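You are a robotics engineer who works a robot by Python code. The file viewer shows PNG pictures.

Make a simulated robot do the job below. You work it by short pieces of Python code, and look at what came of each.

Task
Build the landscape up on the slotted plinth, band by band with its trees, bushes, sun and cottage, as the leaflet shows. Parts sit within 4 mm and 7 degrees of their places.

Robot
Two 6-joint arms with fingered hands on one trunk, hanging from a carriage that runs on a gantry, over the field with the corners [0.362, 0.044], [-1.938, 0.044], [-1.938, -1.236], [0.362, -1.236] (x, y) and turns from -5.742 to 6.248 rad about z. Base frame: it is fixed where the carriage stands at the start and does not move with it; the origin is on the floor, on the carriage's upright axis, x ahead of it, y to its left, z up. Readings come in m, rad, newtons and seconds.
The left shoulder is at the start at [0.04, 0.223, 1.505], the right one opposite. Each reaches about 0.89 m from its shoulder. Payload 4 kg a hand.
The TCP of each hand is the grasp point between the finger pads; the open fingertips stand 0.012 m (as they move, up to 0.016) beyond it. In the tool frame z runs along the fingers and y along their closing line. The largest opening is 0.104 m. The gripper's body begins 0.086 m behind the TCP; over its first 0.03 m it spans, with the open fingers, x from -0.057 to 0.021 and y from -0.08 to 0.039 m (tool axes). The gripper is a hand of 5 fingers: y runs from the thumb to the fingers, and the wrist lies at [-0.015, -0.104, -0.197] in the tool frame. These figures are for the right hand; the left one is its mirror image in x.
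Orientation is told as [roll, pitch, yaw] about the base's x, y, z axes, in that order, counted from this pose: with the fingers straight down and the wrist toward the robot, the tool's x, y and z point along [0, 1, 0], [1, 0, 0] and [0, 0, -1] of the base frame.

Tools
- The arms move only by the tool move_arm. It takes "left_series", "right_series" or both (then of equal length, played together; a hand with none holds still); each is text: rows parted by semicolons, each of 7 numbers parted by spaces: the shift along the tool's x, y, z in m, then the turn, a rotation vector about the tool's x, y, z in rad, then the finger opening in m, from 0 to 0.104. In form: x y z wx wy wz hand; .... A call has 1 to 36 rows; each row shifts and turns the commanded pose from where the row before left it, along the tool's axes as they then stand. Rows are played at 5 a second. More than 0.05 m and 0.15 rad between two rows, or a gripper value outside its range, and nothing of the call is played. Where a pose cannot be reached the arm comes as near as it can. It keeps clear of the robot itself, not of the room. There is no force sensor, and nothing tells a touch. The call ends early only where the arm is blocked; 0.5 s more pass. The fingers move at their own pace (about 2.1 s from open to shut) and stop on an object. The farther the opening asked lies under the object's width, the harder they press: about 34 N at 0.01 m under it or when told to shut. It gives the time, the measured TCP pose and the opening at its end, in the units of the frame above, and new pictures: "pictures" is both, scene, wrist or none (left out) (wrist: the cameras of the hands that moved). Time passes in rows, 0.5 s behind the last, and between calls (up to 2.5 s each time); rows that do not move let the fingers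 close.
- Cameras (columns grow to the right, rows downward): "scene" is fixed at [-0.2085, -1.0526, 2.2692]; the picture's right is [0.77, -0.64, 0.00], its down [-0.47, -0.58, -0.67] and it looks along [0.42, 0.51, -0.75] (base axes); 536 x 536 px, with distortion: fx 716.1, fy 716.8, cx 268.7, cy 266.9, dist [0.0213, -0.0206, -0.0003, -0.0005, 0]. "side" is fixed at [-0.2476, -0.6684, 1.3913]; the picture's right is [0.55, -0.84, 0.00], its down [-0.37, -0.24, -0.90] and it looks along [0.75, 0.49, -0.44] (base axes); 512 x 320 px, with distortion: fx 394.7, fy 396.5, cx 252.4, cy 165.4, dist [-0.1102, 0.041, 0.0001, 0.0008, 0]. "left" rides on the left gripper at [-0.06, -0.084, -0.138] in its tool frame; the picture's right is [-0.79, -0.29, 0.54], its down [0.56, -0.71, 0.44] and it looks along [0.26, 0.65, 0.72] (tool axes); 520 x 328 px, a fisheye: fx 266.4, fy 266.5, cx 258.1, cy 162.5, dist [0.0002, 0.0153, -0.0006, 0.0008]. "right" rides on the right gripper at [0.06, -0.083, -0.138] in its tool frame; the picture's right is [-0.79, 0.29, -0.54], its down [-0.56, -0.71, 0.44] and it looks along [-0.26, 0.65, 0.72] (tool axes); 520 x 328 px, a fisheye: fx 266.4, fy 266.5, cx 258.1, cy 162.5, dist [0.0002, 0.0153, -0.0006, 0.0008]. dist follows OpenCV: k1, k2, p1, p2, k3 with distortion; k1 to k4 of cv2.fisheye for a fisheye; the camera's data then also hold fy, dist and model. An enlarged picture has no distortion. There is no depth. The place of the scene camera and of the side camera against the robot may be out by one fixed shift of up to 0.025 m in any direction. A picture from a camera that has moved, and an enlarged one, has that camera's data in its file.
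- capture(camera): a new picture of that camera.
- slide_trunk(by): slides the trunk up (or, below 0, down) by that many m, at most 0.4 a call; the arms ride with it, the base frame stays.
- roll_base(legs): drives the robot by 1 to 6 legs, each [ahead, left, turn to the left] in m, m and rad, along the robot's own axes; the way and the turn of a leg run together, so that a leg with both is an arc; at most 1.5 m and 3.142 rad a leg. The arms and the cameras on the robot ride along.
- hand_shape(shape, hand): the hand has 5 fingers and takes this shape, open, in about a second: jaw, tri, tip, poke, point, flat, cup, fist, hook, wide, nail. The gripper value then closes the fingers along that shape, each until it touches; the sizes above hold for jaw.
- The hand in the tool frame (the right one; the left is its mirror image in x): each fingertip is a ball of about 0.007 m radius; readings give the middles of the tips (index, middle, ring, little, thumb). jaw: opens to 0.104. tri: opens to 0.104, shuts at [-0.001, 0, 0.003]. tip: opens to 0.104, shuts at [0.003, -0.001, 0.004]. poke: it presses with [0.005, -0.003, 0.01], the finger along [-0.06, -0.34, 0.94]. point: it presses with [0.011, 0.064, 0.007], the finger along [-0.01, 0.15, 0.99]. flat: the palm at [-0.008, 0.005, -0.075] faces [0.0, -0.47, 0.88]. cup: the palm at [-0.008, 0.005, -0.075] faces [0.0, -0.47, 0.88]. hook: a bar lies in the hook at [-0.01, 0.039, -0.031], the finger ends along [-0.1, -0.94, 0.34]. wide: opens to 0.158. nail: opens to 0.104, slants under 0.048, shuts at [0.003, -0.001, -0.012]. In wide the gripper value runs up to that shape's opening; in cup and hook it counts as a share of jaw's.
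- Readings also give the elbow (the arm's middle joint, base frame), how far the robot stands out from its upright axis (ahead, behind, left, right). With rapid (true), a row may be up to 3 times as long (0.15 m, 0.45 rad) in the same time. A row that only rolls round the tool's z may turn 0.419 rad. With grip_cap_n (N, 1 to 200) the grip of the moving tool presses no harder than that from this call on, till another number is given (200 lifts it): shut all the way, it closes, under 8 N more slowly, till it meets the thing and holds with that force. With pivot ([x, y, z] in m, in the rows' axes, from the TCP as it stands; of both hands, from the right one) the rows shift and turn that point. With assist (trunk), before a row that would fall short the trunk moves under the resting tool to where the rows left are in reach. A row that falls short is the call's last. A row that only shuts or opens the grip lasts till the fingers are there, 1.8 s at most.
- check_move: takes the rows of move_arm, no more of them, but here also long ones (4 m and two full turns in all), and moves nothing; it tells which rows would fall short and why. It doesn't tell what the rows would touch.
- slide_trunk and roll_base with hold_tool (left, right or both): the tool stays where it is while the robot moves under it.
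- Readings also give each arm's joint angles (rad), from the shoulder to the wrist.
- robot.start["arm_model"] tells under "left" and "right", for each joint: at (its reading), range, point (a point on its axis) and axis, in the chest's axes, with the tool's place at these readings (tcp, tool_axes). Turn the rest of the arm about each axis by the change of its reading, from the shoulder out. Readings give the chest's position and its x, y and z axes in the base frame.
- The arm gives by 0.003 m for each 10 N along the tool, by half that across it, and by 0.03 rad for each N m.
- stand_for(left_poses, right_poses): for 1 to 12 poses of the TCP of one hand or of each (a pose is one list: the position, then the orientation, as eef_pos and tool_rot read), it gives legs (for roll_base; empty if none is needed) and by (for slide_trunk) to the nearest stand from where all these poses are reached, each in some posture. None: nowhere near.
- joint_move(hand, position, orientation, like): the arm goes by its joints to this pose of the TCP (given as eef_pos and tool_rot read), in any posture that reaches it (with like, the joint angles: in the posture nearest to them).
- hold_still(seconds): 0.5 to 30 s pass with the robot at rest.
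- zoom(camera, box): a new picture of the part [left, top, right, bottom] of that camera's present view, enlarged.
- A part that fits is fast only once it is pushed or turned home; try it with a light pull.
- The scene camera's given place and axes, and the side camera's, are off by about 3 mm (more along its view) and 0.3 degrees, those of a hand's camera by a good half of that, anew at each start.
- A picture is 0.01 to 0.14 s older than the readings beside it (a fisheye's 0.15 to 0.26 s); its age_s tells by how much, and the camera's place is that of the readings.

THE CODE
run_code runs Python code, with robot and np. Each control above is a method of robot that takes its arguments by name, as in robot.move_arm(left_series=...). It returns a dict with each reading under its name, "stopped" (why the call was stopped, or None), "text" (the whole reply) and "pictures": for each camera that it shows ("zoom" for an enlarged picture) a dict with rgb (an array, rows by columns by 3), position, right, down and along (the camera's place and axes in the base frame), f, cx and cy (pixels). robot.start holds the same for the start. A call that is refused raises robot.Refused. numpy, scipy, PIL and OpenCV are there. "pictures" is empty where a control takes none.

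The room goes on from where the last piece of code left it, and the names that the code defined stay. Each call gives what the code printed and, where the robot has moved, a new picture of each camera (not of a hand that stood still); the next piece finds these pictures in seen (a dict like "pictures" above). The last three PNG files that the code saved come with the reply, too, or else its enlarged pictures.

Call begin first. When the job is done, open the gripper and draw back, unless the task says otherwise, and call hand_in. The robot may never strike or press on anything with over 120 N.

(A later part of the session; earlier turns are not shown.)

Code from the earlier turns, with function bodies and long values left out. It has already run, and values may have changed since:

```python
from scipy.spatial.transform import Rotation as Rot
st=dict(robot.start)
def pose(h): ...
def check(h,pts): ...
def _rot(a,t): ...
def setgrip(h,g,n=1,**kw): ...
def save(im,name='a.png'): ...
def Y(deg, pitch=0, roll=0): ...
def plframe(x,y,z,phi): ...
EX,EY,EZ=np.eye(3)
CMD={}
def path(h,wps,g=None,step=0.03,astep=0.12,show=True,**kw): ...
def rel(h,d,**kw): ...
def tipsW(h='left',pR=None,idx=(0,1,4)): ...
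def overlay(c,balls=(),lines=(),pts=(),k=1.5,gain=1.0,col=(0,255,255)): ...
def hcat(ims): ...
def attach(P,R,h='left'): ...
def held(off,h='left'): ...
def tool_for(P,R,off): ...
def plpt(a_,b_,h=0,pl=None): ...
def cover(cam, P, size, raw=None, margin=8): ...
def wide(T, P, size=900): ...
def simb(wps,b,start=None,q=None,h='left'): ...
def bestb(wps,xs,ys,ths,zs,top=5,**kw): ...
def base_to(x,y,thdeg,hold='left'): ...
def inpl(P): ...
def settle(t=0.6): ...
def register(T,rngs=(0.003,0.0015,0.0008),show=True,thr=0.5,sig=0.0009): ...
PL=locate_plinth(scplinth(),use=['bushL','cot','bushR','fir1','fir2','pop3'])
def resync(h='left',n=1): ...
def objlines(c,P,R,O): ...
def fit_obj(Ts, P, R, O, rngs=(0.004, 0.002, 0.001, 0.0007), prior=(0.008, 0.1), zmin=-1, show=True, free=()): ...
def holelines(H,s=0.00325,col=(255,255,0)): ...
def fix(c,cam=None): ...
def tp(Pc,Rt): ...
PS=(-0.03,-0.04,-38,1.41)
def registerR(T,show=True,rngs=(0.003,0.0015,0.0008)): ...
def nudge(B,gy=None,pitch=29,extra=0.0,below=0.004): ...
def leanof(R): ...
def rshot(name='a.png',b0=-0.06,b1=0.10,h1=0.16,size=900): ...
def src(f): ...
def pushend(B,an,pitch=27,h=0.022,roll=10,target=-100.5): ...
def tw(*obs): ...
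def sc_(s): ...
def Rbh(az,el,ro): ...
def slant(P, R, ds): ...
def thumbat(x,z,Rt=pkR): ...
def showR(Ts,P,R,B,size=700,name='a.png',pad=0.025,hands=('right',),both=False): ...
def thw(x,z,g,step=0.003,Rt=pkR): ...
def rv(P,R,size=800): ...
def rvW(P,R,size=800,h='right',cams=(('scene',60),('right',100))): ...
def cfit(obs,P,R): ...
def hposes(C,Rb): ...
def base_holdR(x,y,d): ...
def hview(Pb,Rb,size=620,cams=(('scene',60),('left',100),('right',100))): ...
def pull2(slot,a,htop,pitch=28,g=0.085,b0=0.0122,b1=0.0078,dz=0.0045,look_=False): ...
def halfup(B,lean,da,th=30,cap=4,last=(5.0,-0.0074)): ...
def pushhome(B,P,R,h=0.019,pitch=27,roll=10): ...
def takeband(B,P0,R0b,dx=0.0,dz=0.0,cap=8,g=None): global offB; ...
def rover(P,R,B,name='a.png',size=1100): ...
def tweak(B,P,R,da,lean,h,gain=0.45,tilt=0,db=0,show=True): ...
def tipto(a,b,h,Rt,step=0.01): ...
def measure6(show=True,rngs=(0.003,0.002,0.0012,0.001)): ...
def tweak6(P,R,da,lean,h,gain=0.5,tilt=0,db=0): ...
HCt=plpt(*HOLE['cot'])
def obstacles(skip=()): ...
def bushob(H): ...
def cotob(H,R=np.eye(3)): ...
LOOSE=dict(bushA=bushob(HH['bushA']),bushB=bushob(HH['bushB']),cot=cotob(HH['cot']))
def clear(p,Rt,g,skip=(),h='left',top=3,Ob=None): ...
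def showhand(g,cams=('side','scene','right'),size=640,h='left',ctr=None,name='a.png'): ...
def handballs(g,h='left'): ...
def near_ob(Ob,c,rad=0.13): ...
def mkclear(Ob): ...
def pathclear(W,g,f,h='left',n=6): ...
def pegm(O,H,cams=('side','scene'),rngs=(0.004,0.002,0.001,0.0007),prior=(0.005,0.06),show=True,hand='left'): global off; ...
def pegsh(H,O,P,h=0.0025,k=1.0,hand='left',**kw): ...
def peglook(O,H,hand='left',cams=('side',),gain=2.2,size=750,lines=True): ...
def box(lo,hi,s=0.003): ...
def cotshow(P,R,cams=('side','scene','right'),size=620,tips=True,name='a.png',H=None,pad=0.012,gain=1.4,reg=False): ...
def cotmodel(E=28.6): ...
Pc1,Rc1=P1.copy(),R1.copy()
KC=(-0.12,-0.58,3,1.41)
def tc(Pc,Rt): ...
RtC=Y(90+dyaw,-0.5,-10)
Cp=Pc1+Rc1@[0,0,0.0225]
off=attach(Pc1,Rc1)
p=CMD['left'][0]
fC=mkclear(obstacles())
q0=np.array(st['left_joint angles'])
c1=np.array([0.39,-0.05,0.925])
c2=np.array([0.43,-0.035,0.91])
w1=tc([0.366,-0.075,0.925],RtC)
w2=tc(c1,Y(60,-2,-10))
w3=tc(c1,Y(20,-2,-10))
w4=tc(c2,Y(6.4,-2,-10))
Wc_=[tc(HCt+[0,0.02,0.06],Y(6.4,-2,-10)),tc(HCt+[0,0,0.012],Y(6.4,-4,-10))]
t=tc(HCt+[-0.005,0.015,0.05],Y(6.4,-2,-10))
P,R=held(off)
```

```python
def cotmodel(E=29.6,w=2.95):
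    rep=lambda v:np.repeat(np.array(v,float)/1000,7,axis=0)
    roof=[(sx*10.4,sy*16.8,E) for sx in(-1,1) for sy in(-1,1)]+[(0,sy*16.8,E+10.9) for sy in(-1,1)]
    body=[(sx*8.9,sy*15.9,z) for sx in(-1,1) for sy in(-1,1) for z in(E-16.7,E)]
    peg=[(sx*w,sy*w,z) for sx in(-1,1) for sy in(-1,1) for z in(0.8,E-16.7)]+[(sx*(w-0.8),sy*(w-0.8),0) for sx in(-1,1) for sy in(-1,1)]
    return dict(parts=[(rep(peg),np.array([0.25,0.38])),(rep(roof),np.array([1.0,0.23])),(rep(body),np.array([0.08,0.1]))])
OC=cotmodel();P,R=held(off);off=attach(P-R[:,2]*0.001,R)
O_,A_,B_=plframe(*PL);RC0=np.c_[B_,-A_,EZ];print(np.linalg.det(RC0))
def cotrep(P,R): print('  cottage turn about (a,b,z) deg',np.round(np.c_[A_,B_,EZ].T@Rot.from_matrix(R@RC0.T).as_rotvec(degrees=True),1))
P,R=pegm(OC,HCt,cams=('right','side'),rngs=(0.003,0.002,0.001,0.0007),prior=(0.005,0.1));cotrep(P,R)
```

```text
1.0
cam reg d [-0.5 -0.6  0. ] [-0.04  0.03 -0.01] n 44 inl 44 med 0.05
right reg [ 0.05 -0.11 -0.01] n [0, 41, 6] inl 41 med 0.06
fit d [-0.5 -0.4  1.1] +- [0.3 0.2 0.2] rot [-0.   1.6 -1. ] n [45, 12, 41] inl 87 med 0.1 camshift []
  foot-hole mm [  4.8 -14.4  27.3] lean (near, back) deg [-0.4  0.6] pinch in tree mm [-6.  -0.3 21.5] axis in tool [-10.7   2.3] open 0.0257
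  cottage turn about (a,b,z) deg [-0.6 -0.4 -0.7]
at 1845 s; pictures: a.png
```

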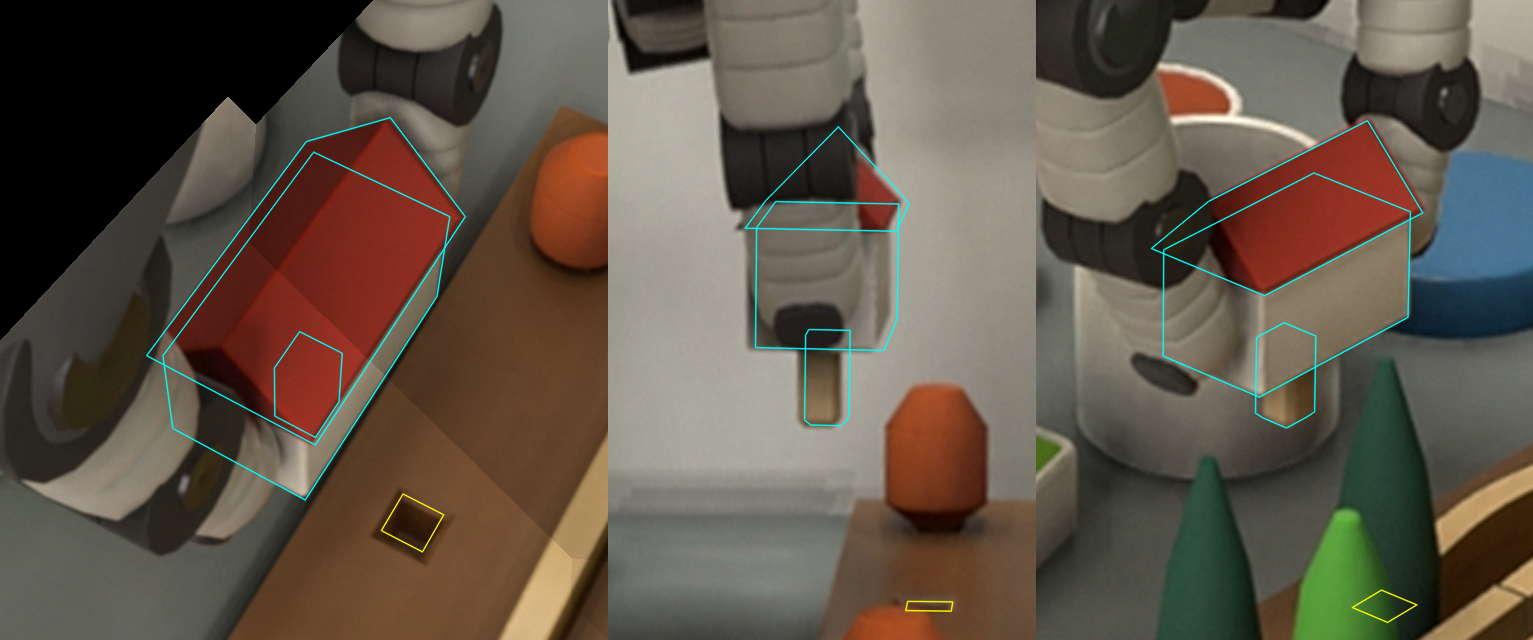

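```python
Rn=Rot.from_rotvec(Rot.from_matrix(RC0@R.T).as_rotvec()*0.5).as_matrix()@R
t0=tool_for(HCt+B_*0.0003+[0,0,0.014],Rn,off);t1=tool_for(HCt+B_*0.0006+[0,0,0.004],Rn,off);print(fC(*t1,0.032,top=3),fC(*tool_for(HCt-[0,0,0.009],Rn,off),0.04,top=3))
path('left',[(t0[0],t0[1],None,0.006),(t1[0],t1[1],None,0.003)],astep=0.03,show=False);settle(0.5)
P,R=pegm(OC,HCt,cams=('right','side'),rngs=(0.003,0.002,0.001,0.0007),prior=(0.004,0.06));cotrep(P,R)
```

```text
[(12.2, 'drkL', 2), (14.2, 'drkR', 2), (18.7, 'fir1', 10)] [(11.4, 'bushL', 3), (11.8, 'drkL', 2), (12.2, 'drkR', 2)]
cam reg d [ 0.6  0.3 -0.1] [ 0.02 -0.04  0.01] n 27 inl 27 med 0.06
right reg [ 0.01 -0.09  0.  ] n [0, 37, 11] inl 37 med 0.05
fit d [0.3 0.1 1.2] +- [0.4 0.2 0.2] rot [ 0.1 -2.1 -0.7] n [45, 9, 30] inl 71 med 0.09 camshift []
  foot-hole mm [-0.3  0.5  5.2] lean (near, back) deg [1.9 0.5] pinch in tree mm [-5.9  0.1 20.3] axis in tool [-10.6   0.2] open 0.0257
  cottage turn about (a,b,z) deg [-0.5  1.9 -1.1]
at 1848 s; pictures: scene, left, side, a.png
```

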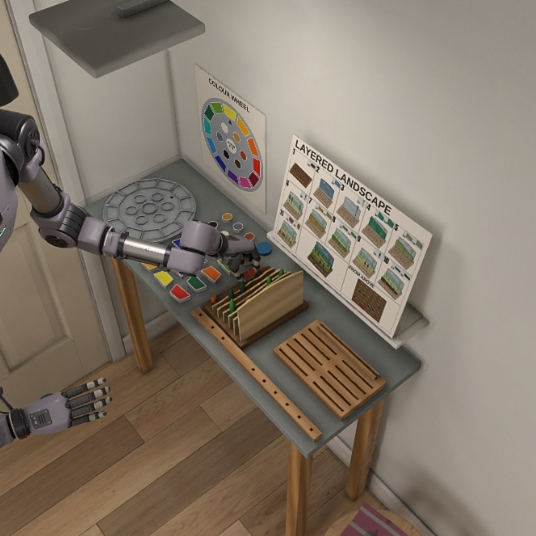

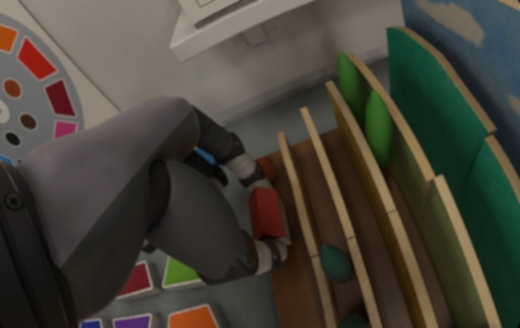

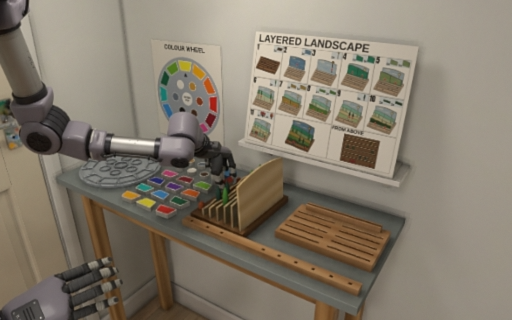

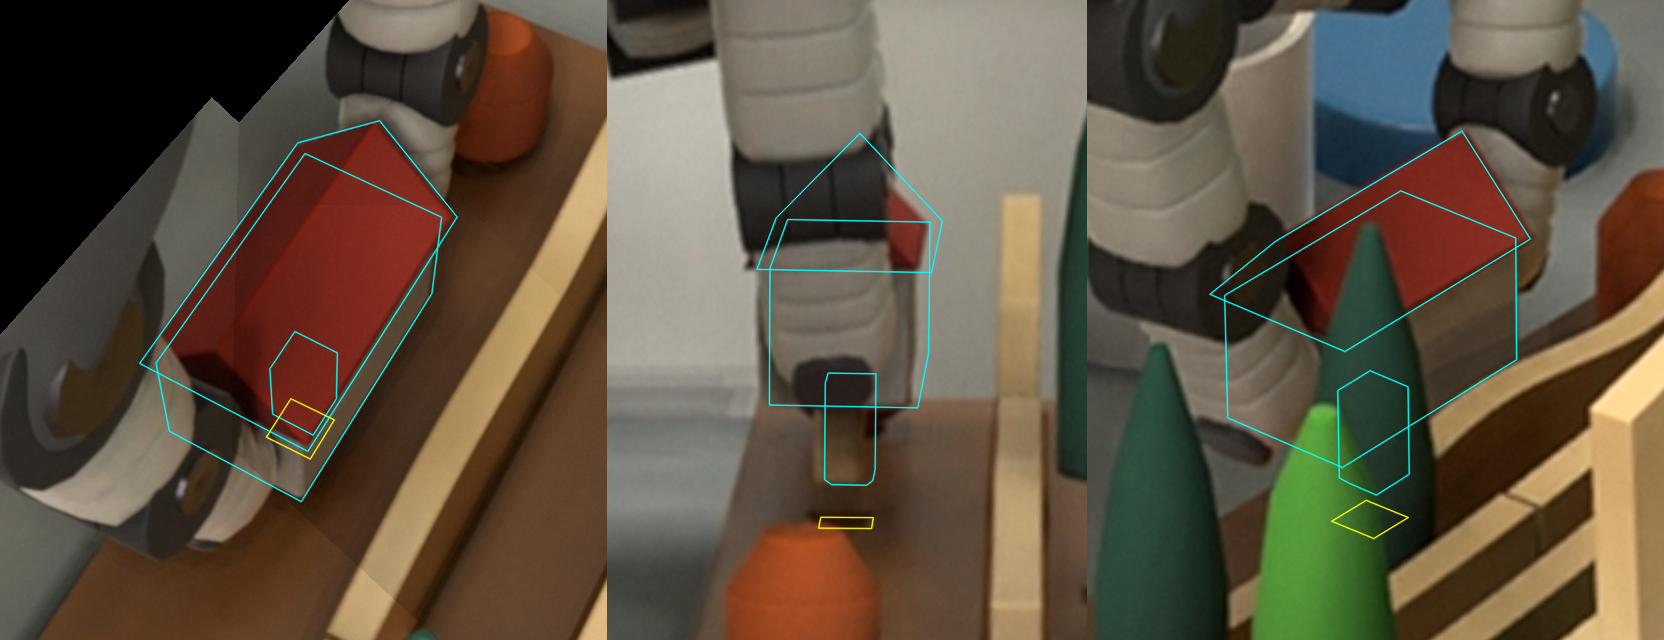

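```python
m0=pose('left')[0]-CMD['left'][0]
rel('left',B_*0.0003+A_*0.0002+[0,0,-0.0092],step=0.0015,show=False);settle(0.5);print(np.round(m0*1000,1))
peglook(OC,HCt,cams=('right',),gain=2.0)
```

```text
[ 0.4 -0.6  1.1]
meas-cmd [ 0.  -0.1  0.3] open 0.0259
at 1850 s; pictures: scene, left, side, a.png
```

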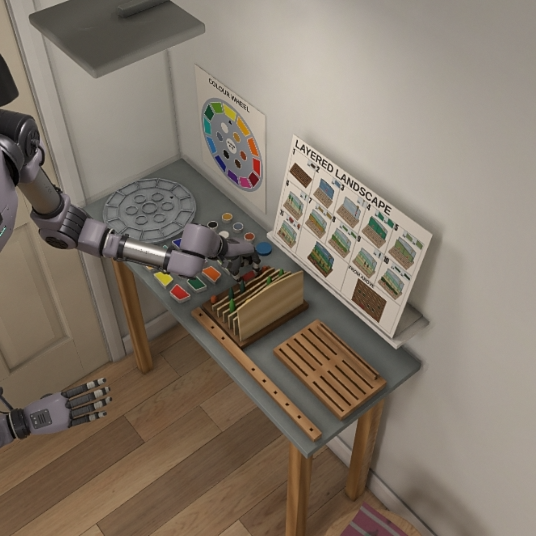

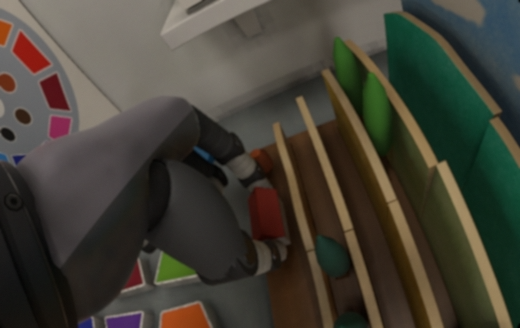

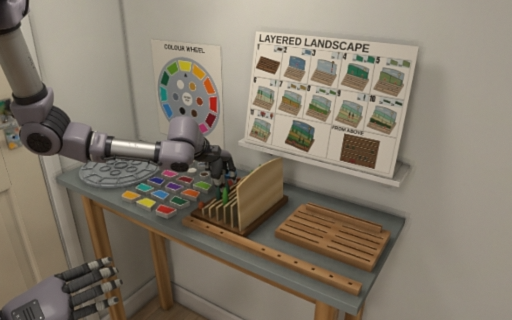

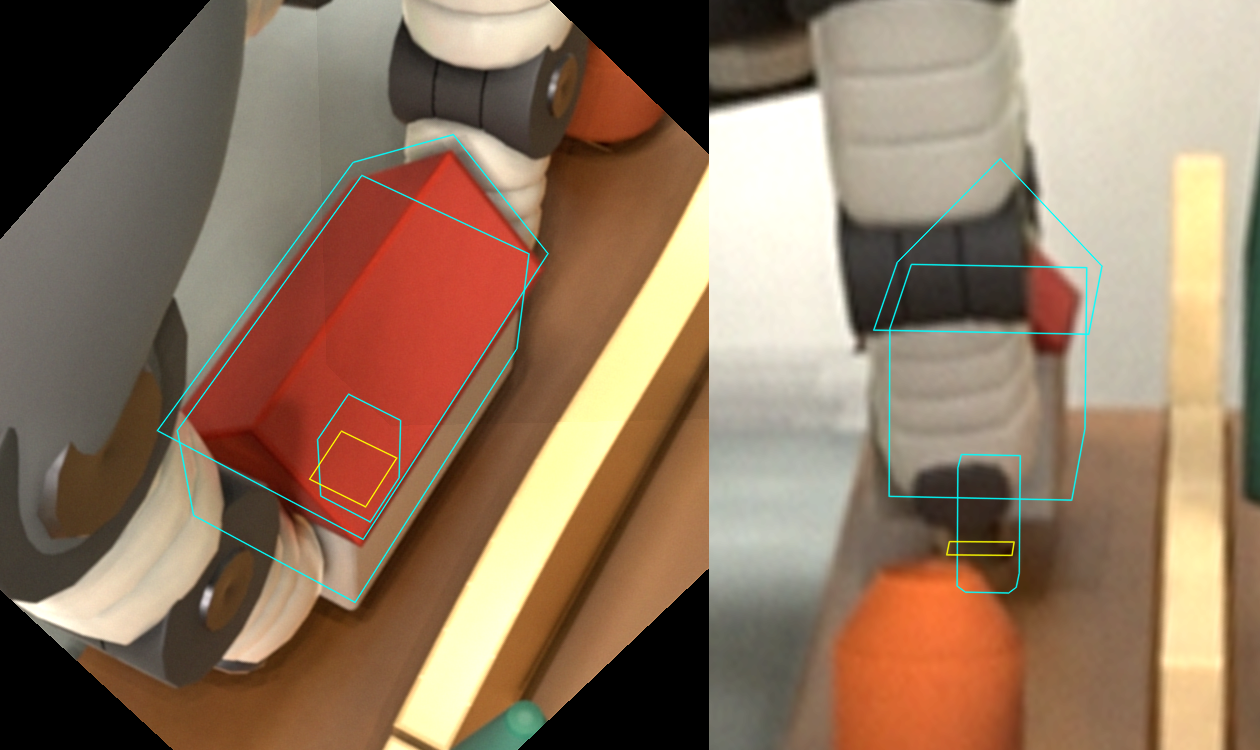

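```python
rel('left',[0,0,-0.0045],step=0.0015,show=False);settle(0.5);print(np.round((pose('left')[0]-CMD['left'][0])*1000,1),st['left_opening'])
setgrip('left',0.041,n=3);settle(0.5)
off=attach(HCt-[0,0,0.012],RC0);P,R=pegm(OC,HCt,cams=('right','side'),rngs=(0.002,0.001,0.0007),prior=(0.003,0.05));cotrep(P,R)
```

```text
[ 0.2 -0.2  0.6] 0.0259
cam reg d [-0.7  0.4  0.4] [0.02 0.04 0.  ] n 20 inl 19 med 0.06
right reg [-0.  -0.1  0. ] n [0, 39, 6] inl 39 med 0.04
fit d [-0.4 -0.3  1.4] +- [0.3 0.2 0.2] rot [ 1.6 -0.6 -0.2] n [54, 6, 18] inl 73 med 0.06 camshift []
  foot-hole mm [  0.4   0.3 -10.6] lean (near, back) deg [0.5 1.7] pinch in tree mm [-5.9  0.2 22.3] axis in tool [-11.9   1.4] open 0.0391
  cottage turn about (a,b,z) deg [-1.7  0.5 -0.2]
at 1854 s; pictures: scene, left, side, a.png
```

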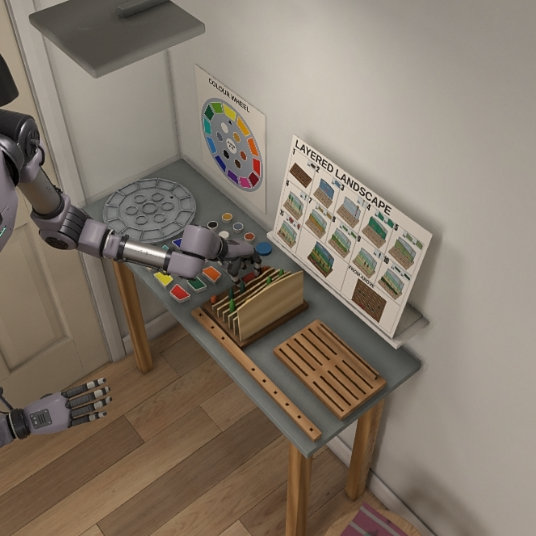

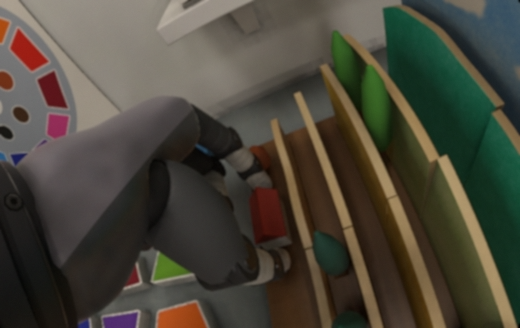

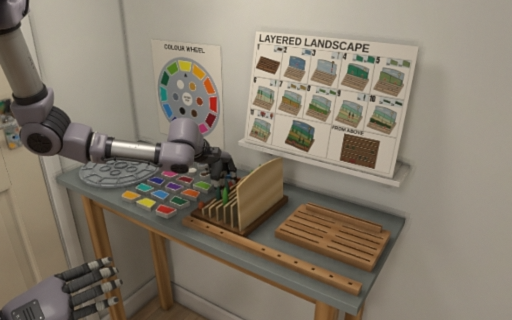

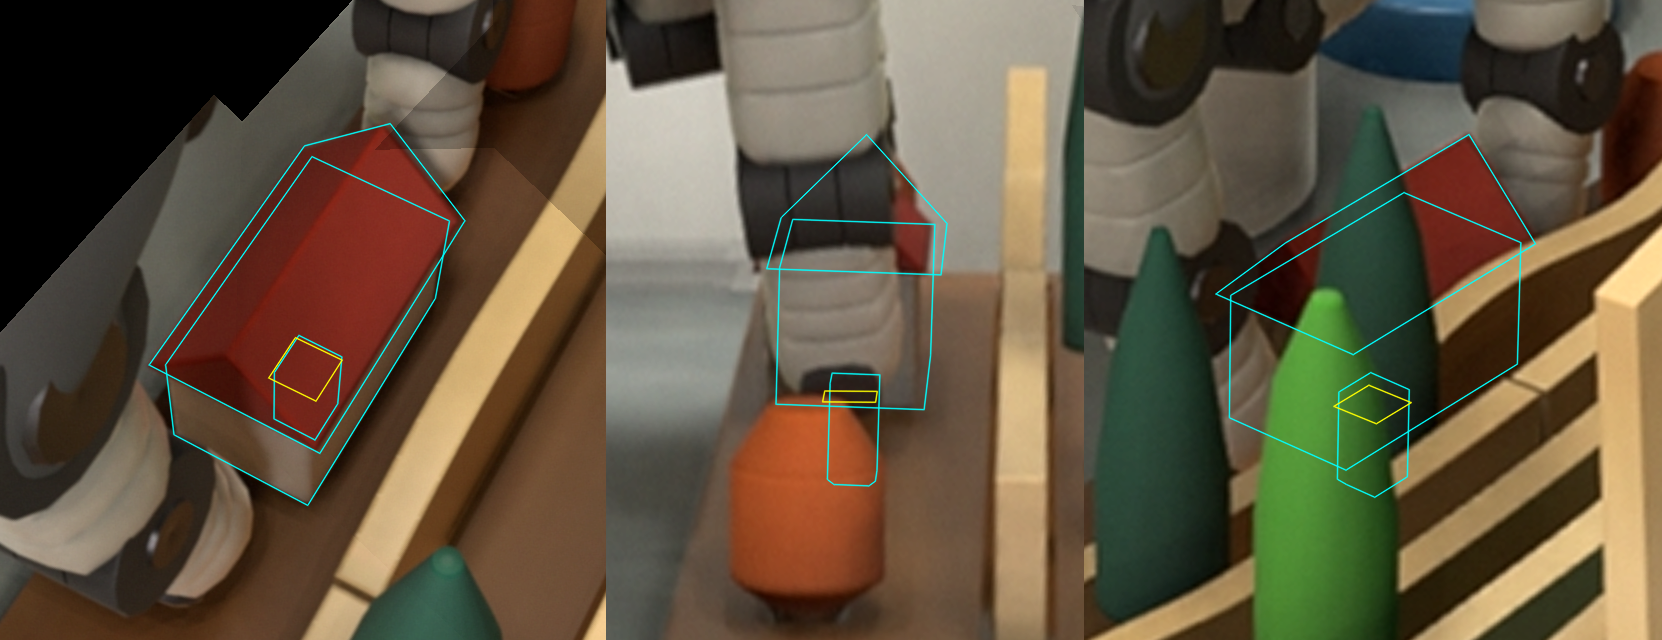

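```python
p=CMD['left'][0]
path('left',[(p+[0,0,0.03],None,None,0.005),(p+[-0.01,0.03,0.08],None,None,0.015)],show=False);settle(0.5);resync()
LOOSE['cot']=cotob(HCt,RC0);fC=mkclear(obstacles())
off=attach(HCt-[0,0,0.012],RC0);P,R=pegm(OC,HCt,cams=('right','side'),rngs=(0.002,0.001,0.0007),prior=(0.003,0.05));cotrep(P,R)
```

```text
cam reg d [0.1 0.4 0. ] [ 0.02 -0.01 -0.  ] n 30 inl 30 med 0.05
right reg [-0.02 -0.1   0.01] n [0, 41, 6] inl 41 med 0.04
fit d [-0.3  1.4  1.9] +- [0.3 0.5 0.2] rot [ 4.2 -0.7 -0.1] n [51, 17, 23] inl 72 med 0.1 camshift []
  foot-hole mm [  0.4  -1.4 -10.1] lean (near, back) deg [0.6 4.2] pinch in tree mm [-38.2 -10.7  99.2] axis in tool [-14.5   1.1] open 0.0391
  cottage turn about (a,b,z) deg [-4.2  0.6 -0.1]
at 1857 s; pictures: scene, left, side, a.png
```

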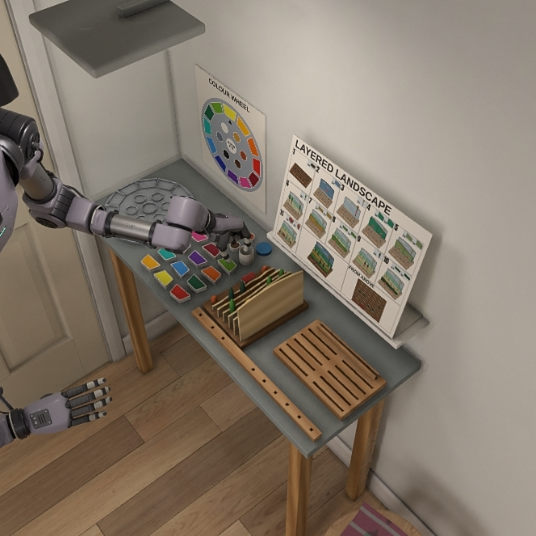

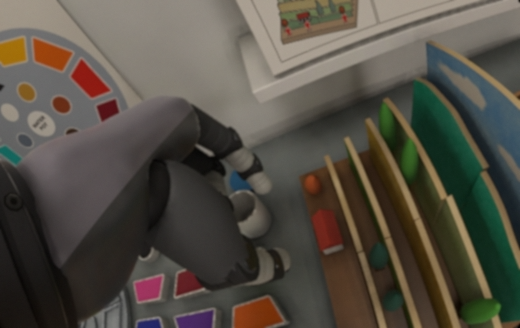

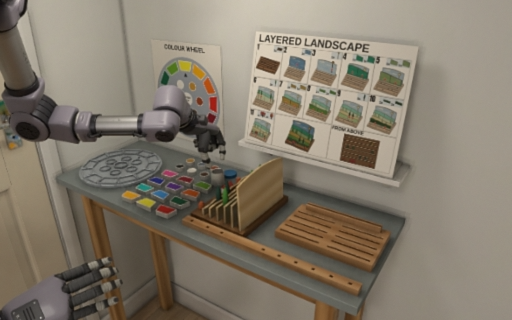

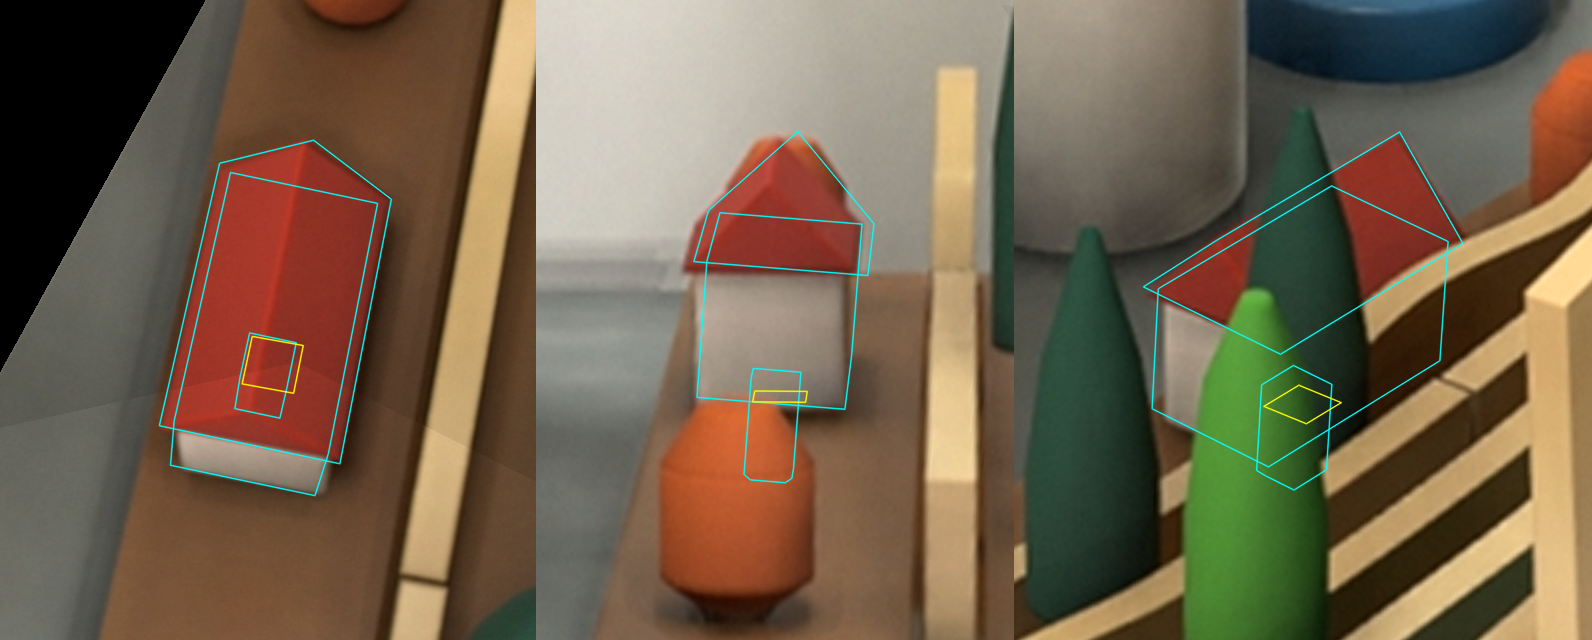

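```python
setgrip('left',0.004,n=2);q0=np.array(st['left_joint angles'])
Wv=[tp([0.47,-0.02,0.96],Y(-45,-15,0)),tp([0.49,0.03,0.93],Y(-92,-30,0)),tp([0.51,0.05,0.885],Y(-92,-45,0))]
print(simb(Wv[:1],(-0.104,-0.003,-52,1.41)))
KV=bestb(Wv[1:],[-0.06,-0.03,0.0,0.04],[-0.04,0.0,0.04],[-45,-38,-30],[1.41],start=Wv[0],q=q0,top=4)
```

```text
(np.float64(0.34706162201533114), (np.float64(0.034706162201533115), np.float64(0.4365816603629583), np.float64(8.721839496213088e-05), np.float64(0.41387160998243216)))
0.66 [0.066 0.277 0.    0.115] (0.0, -0.04, -30, 1.41)
0.66 [0.066 0.427 0.    0.116] (-0.06, 0.04, -38, 1.41)
0.64 [0.064 0.342 0.    0.182] (-0.03, -0.04, -30, 1.41)
0.61 [0.065 0.363 0.    0.034] (-0.03, 0.04, -38, 1.41)
at 1859 s; pictures: scene, left, side
```

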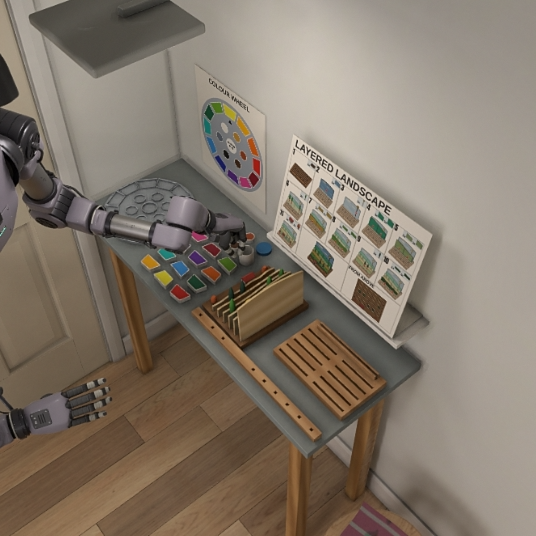

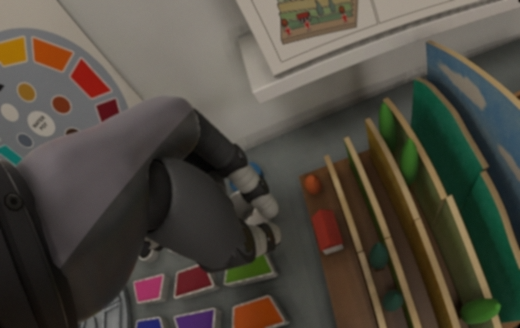

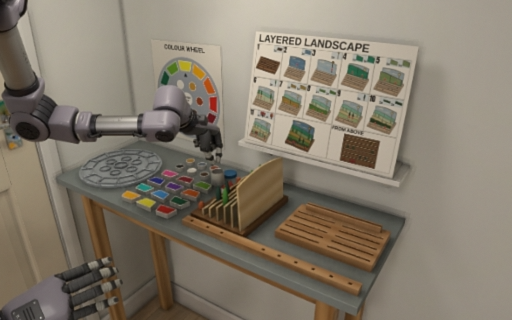

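```python
wa=tp([0.45,-0.03,0.94],Y(-10,-8,0));wb=tp([0.43,-0.03,0.94],Y(-92,-10,5))
print(simb([wa],(-0.104,-0.003,-52,1.41)),simb([wb],(-0.2,-0.02,-45,1.41),start=wa,q=q0))
path('left',[wa],show=False);base_to(-0.2,-0.02,-45,hold='left');resync();path('left',[wb],show=False,astep=0.1)
base_to(-0.06,0.04,-38,hold='left');resync();print(check('left',Wv[1:]))
path('left',Wv[1:],step=0.02,astep=0.08);settle(0.5)
def front(name='a.png',size=1500,gain=1.35):
    G=np.array([plpt(a_,b_,h_) for a_ in(-0.112,0.112) for b_,h_ in((-0.088,-0.02),(-0.07,0.03),(0.075,0.135))])
    T=cover('left',G,100);W=wide(T,G,size);save(overlay(W,lines=[],k=1,gain=gain),name);return T,W
T,Wf=front()
```

```text
(np.float64(1.0969804310768785), (np.float64(0.10969804310768785), np.float64(0.4630941756754763), np.float64(6.213865154784414e-06), np.float64(0.30394223225915573))) (np.float64(0.8038539166091755), (np.float64(0.08038539166091756), np.float64(0.6625914349158448), np.float64(5.605135275721428e-05), np.float64(0.36789665248730363)))
base [ -0.198  -0.021 -45.105   1.41 ] left [0.4507, -0.0318, 0.9441] [-0.006, -0.134, -0.181]
base [ -0.062   0.04  -38.026   1.409] left [0.4267, -0.0292, 0.9443] [0.088, -0.173, -1.602]
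every row is in reach
left fingertips at the last pose, as now bent (base frame): [[0.501, 0.044, 0.89], [0.519, 0.088, 0.917], [0.535, 0.096, 0.921], [0.551, 0.102, 0.924], [0.508, 0.058, 0.878]]
left at [0.506  0.0502 0.8872] meas-cmd [-2.1 -2.3 -0.3] [-0.27 -0.19  0.01] open 0.0057
at 1873 s; pictures: scene, right, left, side, a.png
```

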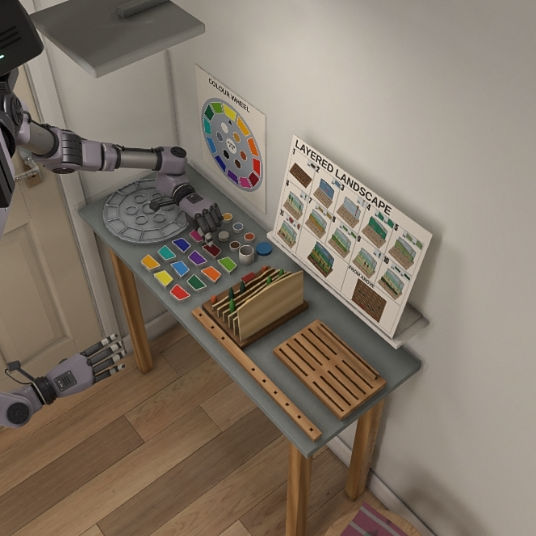

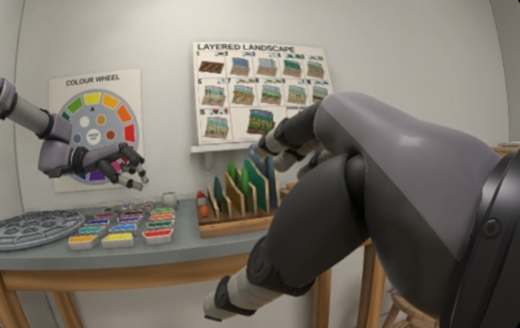

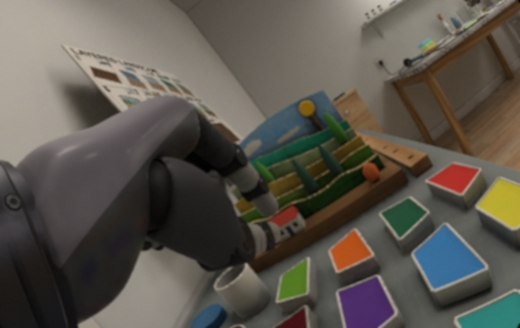

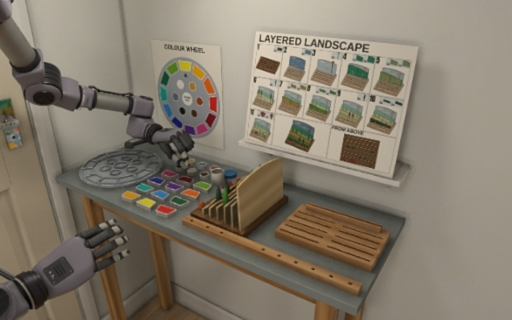

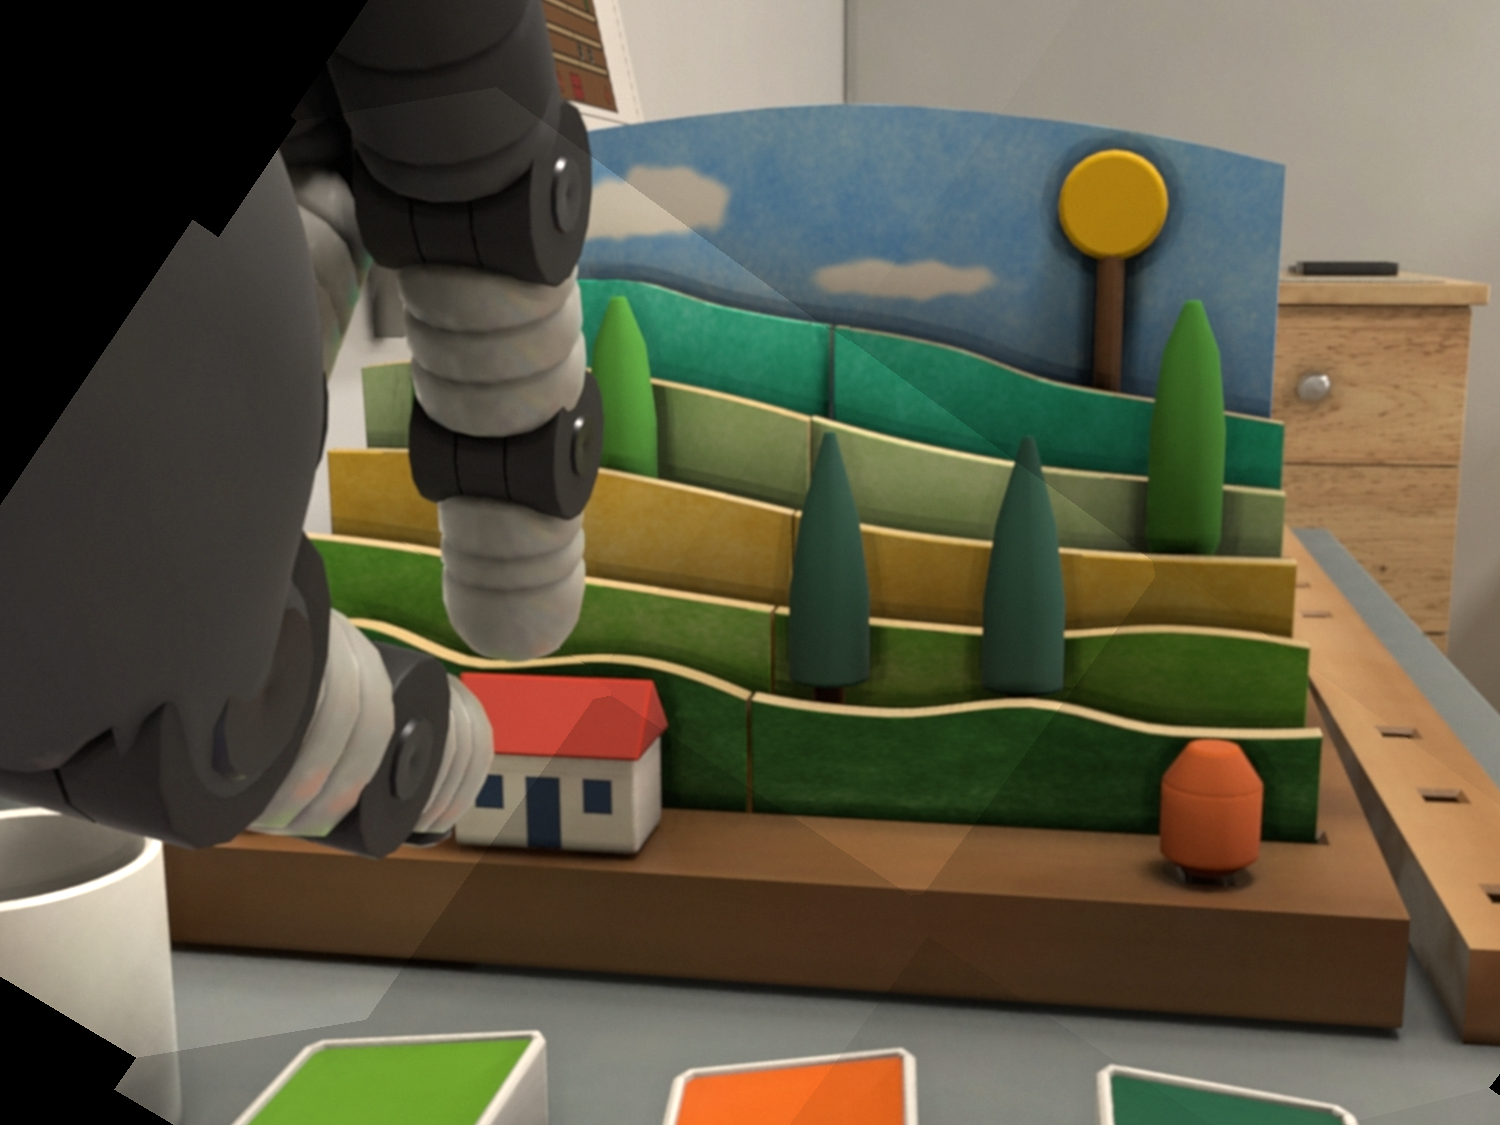

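```python
resync();p,Rt=CMD['left'];cam=p+Rt@np.array([-0.06,-0.084,-0.138]);Rn=_rot(EZ,np.radians(24))@Rt;pn=cam+[-0.025,0.0,0.025]-Rn@np.array([-0.06,-0.084,-0.138]);print(pn,check('left',[(pn,Rn)]))
path('left',[(pn,Rn)],step=0.015,astep=0.06);settle(0.5)
T,Wf=front()
Tr,_=register(T)
P,R=fit_obj([Tr,registerR(cover('right',np.array([plpt(a_,b_,h_) for a_ in(-0.1,0.1) for b_ in(-0.085,0.075) for h_ in(0,0.03)]),87))],HCt-[0,0,0.0115],RC0,OC,rngs=(0.002,0.001,0.0007),prior=(0.003,0.05),zmin=PL[2]+0.0005);print(np.round(inpl(P)-inpl(HCt),1));cotrep(P,R)
V=np.vstack([P+v@R.T for v,_ in OC['parts']]);VV=np.vstack([V+d*0.008 for d in np.r_[np.eye(3),-np.eye(3)]]);Wc=wide(Tr,VV,800)
save(hcat([overlay(Wc,lines=objlines(Wc,P,R,OC)+[holelines(HCt)],k=1,gain=1.6),overlay(Wc,lines=[],k=1,gain=1.6)]),'b.png')
```

```text
[0.5408 0.0877 0.9115] every row is in reach
left fingertips at the last pose, as now bent (base frame): [[0.54, 0.078, 0.915], [0.538, 0.125, 0.942], [0.55, 0.138, 0.946], [0.562, 0.151, 0.949], [0.54, 0.092, 0.903]]
left at [0.5419 0.0884 0.9125] meas-cmd [1.1 0.7 1. ] [ 0.46  0.24 -0.39] open 0.0057
cam reg d [-0.5  0.1  0.2] [-0.02  0.05 -0.03] n 57 inl 51 med 0.09
right reg [ 0.01 -0.13  0.  ] n [0, 32, 4] inl 32 med 0.07
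fit d [-0.5  0.8  1.1] +- [0.2 0.3 0.1] rot [-0.5  0.3 -0.7] n [54, 26] inl 63 med 0.11 camshift []
[  0.5  -0.8 -10.4]
  cottage turn about (a,b,z) deg [ 0.5 -0.3 -0.7]
at 1875 s; pictures: scene, left, side, a.png, b.png
```

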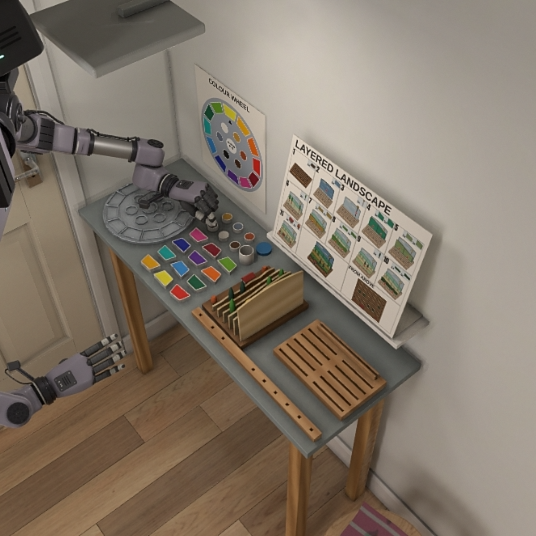

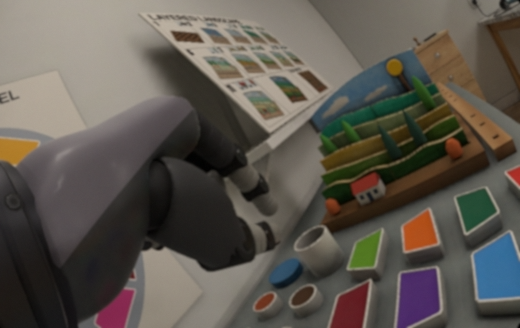

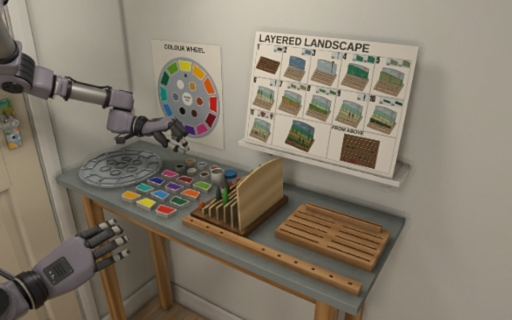

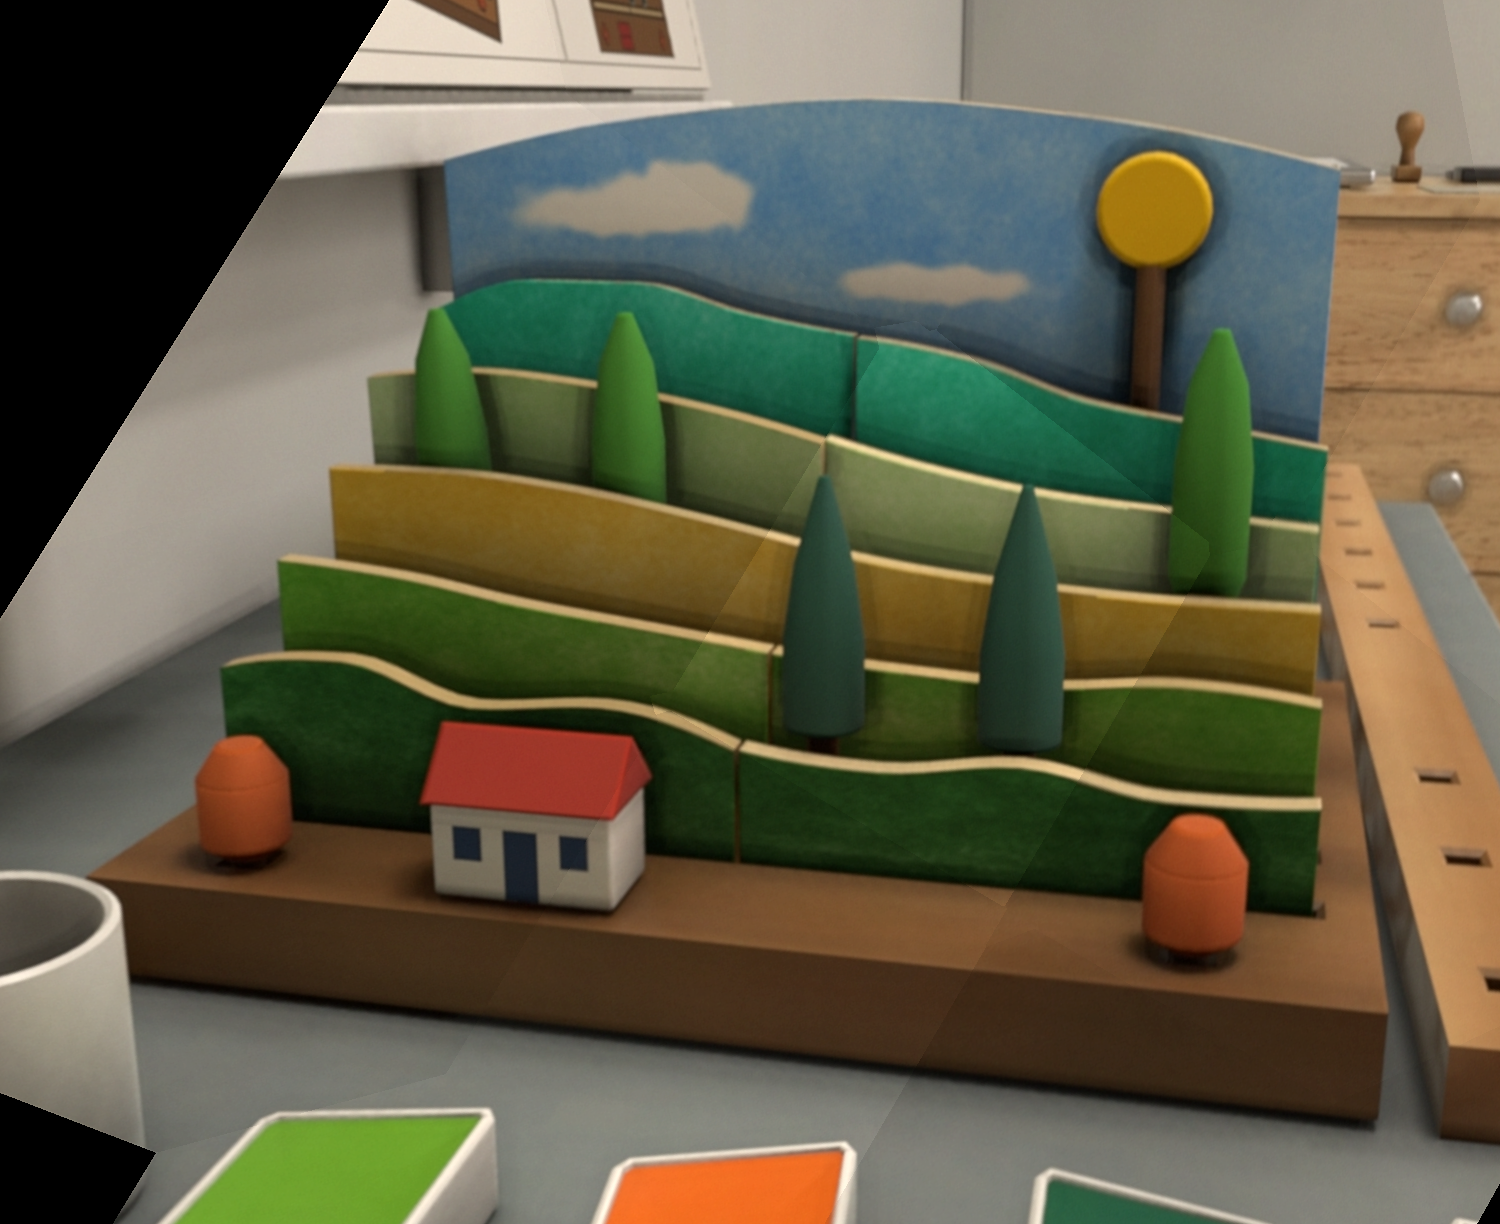

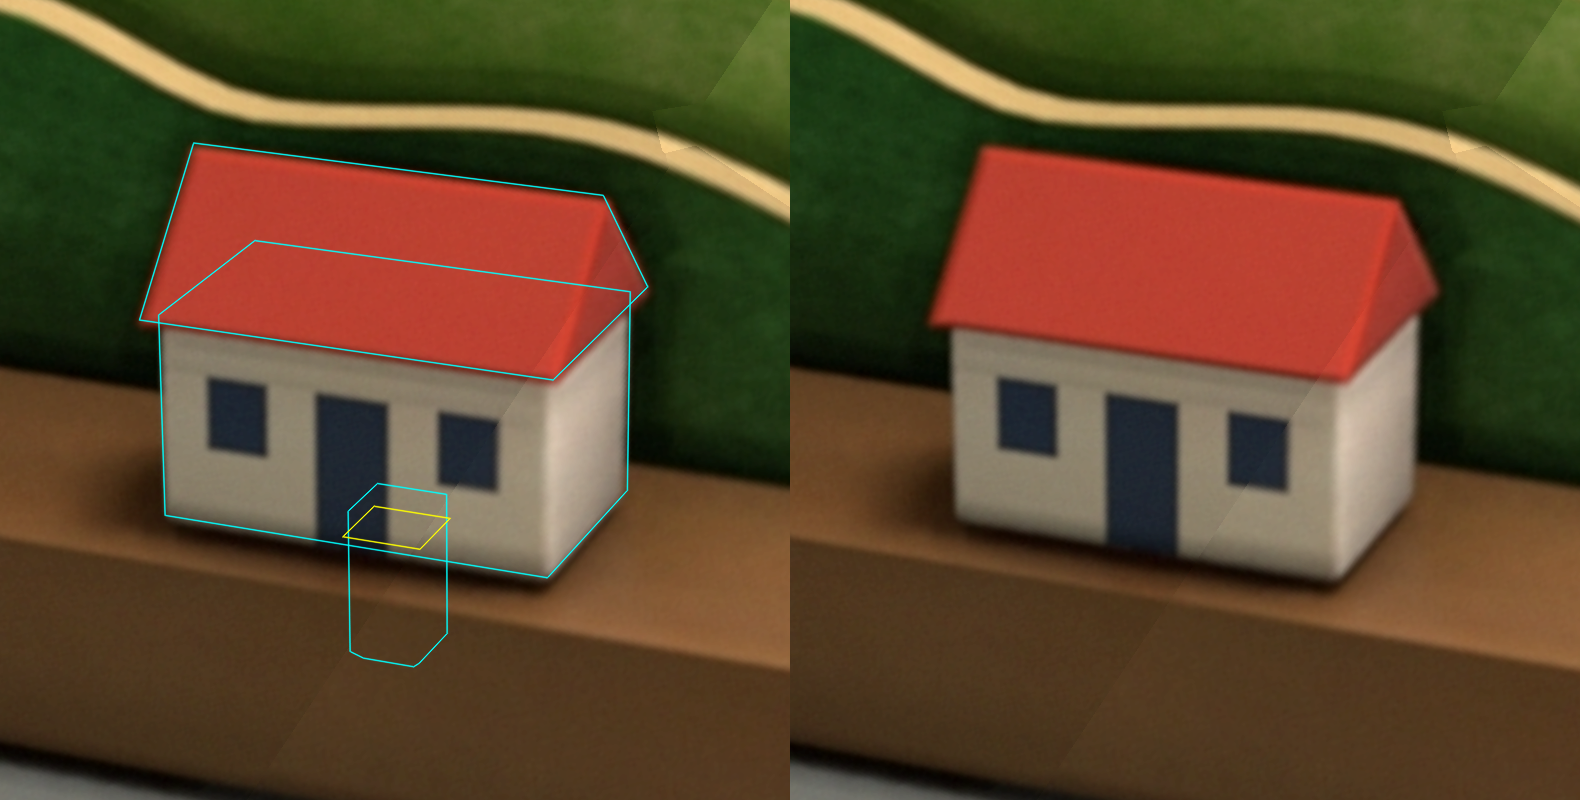

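```python
path('left',[tp([0.48,0.02,0.97],Y(-92,-20,5))],show=False)
base_to(PS[0],PS[1],PS[2],hold='left');resync()
rel('right',_rot(EZ,np.radians(12))@np.array([-0.04,0,-0.04]),show=False);settle(0.5)
c=fix(dict(robot.capture(camera='right')['pictures']['right'],cam='right'));print(np.round(c['position'],3),inpl(c['position']))
im=rshot('a.png',b0=-0.09,b1=0.09,h1=0.14,size=1400)
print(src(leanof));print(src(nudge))
```

```text
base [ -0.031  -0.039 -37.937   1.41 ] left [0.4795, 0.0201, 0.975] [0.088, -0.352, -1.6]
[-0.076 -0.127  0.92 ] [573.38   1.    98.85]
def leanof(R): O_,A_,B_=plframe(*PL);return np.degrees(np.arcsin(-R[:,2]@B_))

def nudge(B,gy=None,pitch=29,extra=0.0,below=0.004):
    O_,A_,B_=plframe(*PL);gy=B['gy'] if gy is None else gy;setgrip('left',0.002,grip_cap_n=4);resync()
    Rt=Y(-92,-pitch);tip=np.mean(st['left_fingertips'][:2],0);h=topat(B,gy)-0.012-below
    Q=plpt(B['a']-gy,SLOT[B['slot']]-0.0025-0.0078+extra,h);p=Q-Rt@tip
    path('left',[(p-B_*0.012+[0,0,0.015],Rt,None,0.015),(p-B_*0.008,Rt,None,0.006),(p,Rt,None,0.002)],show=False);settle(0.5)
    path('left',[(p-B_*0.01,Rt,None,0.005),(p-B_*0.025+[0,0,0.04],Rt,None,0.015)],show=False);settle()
at 1880 s; pictures: scene, right, left, side, a.png
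```

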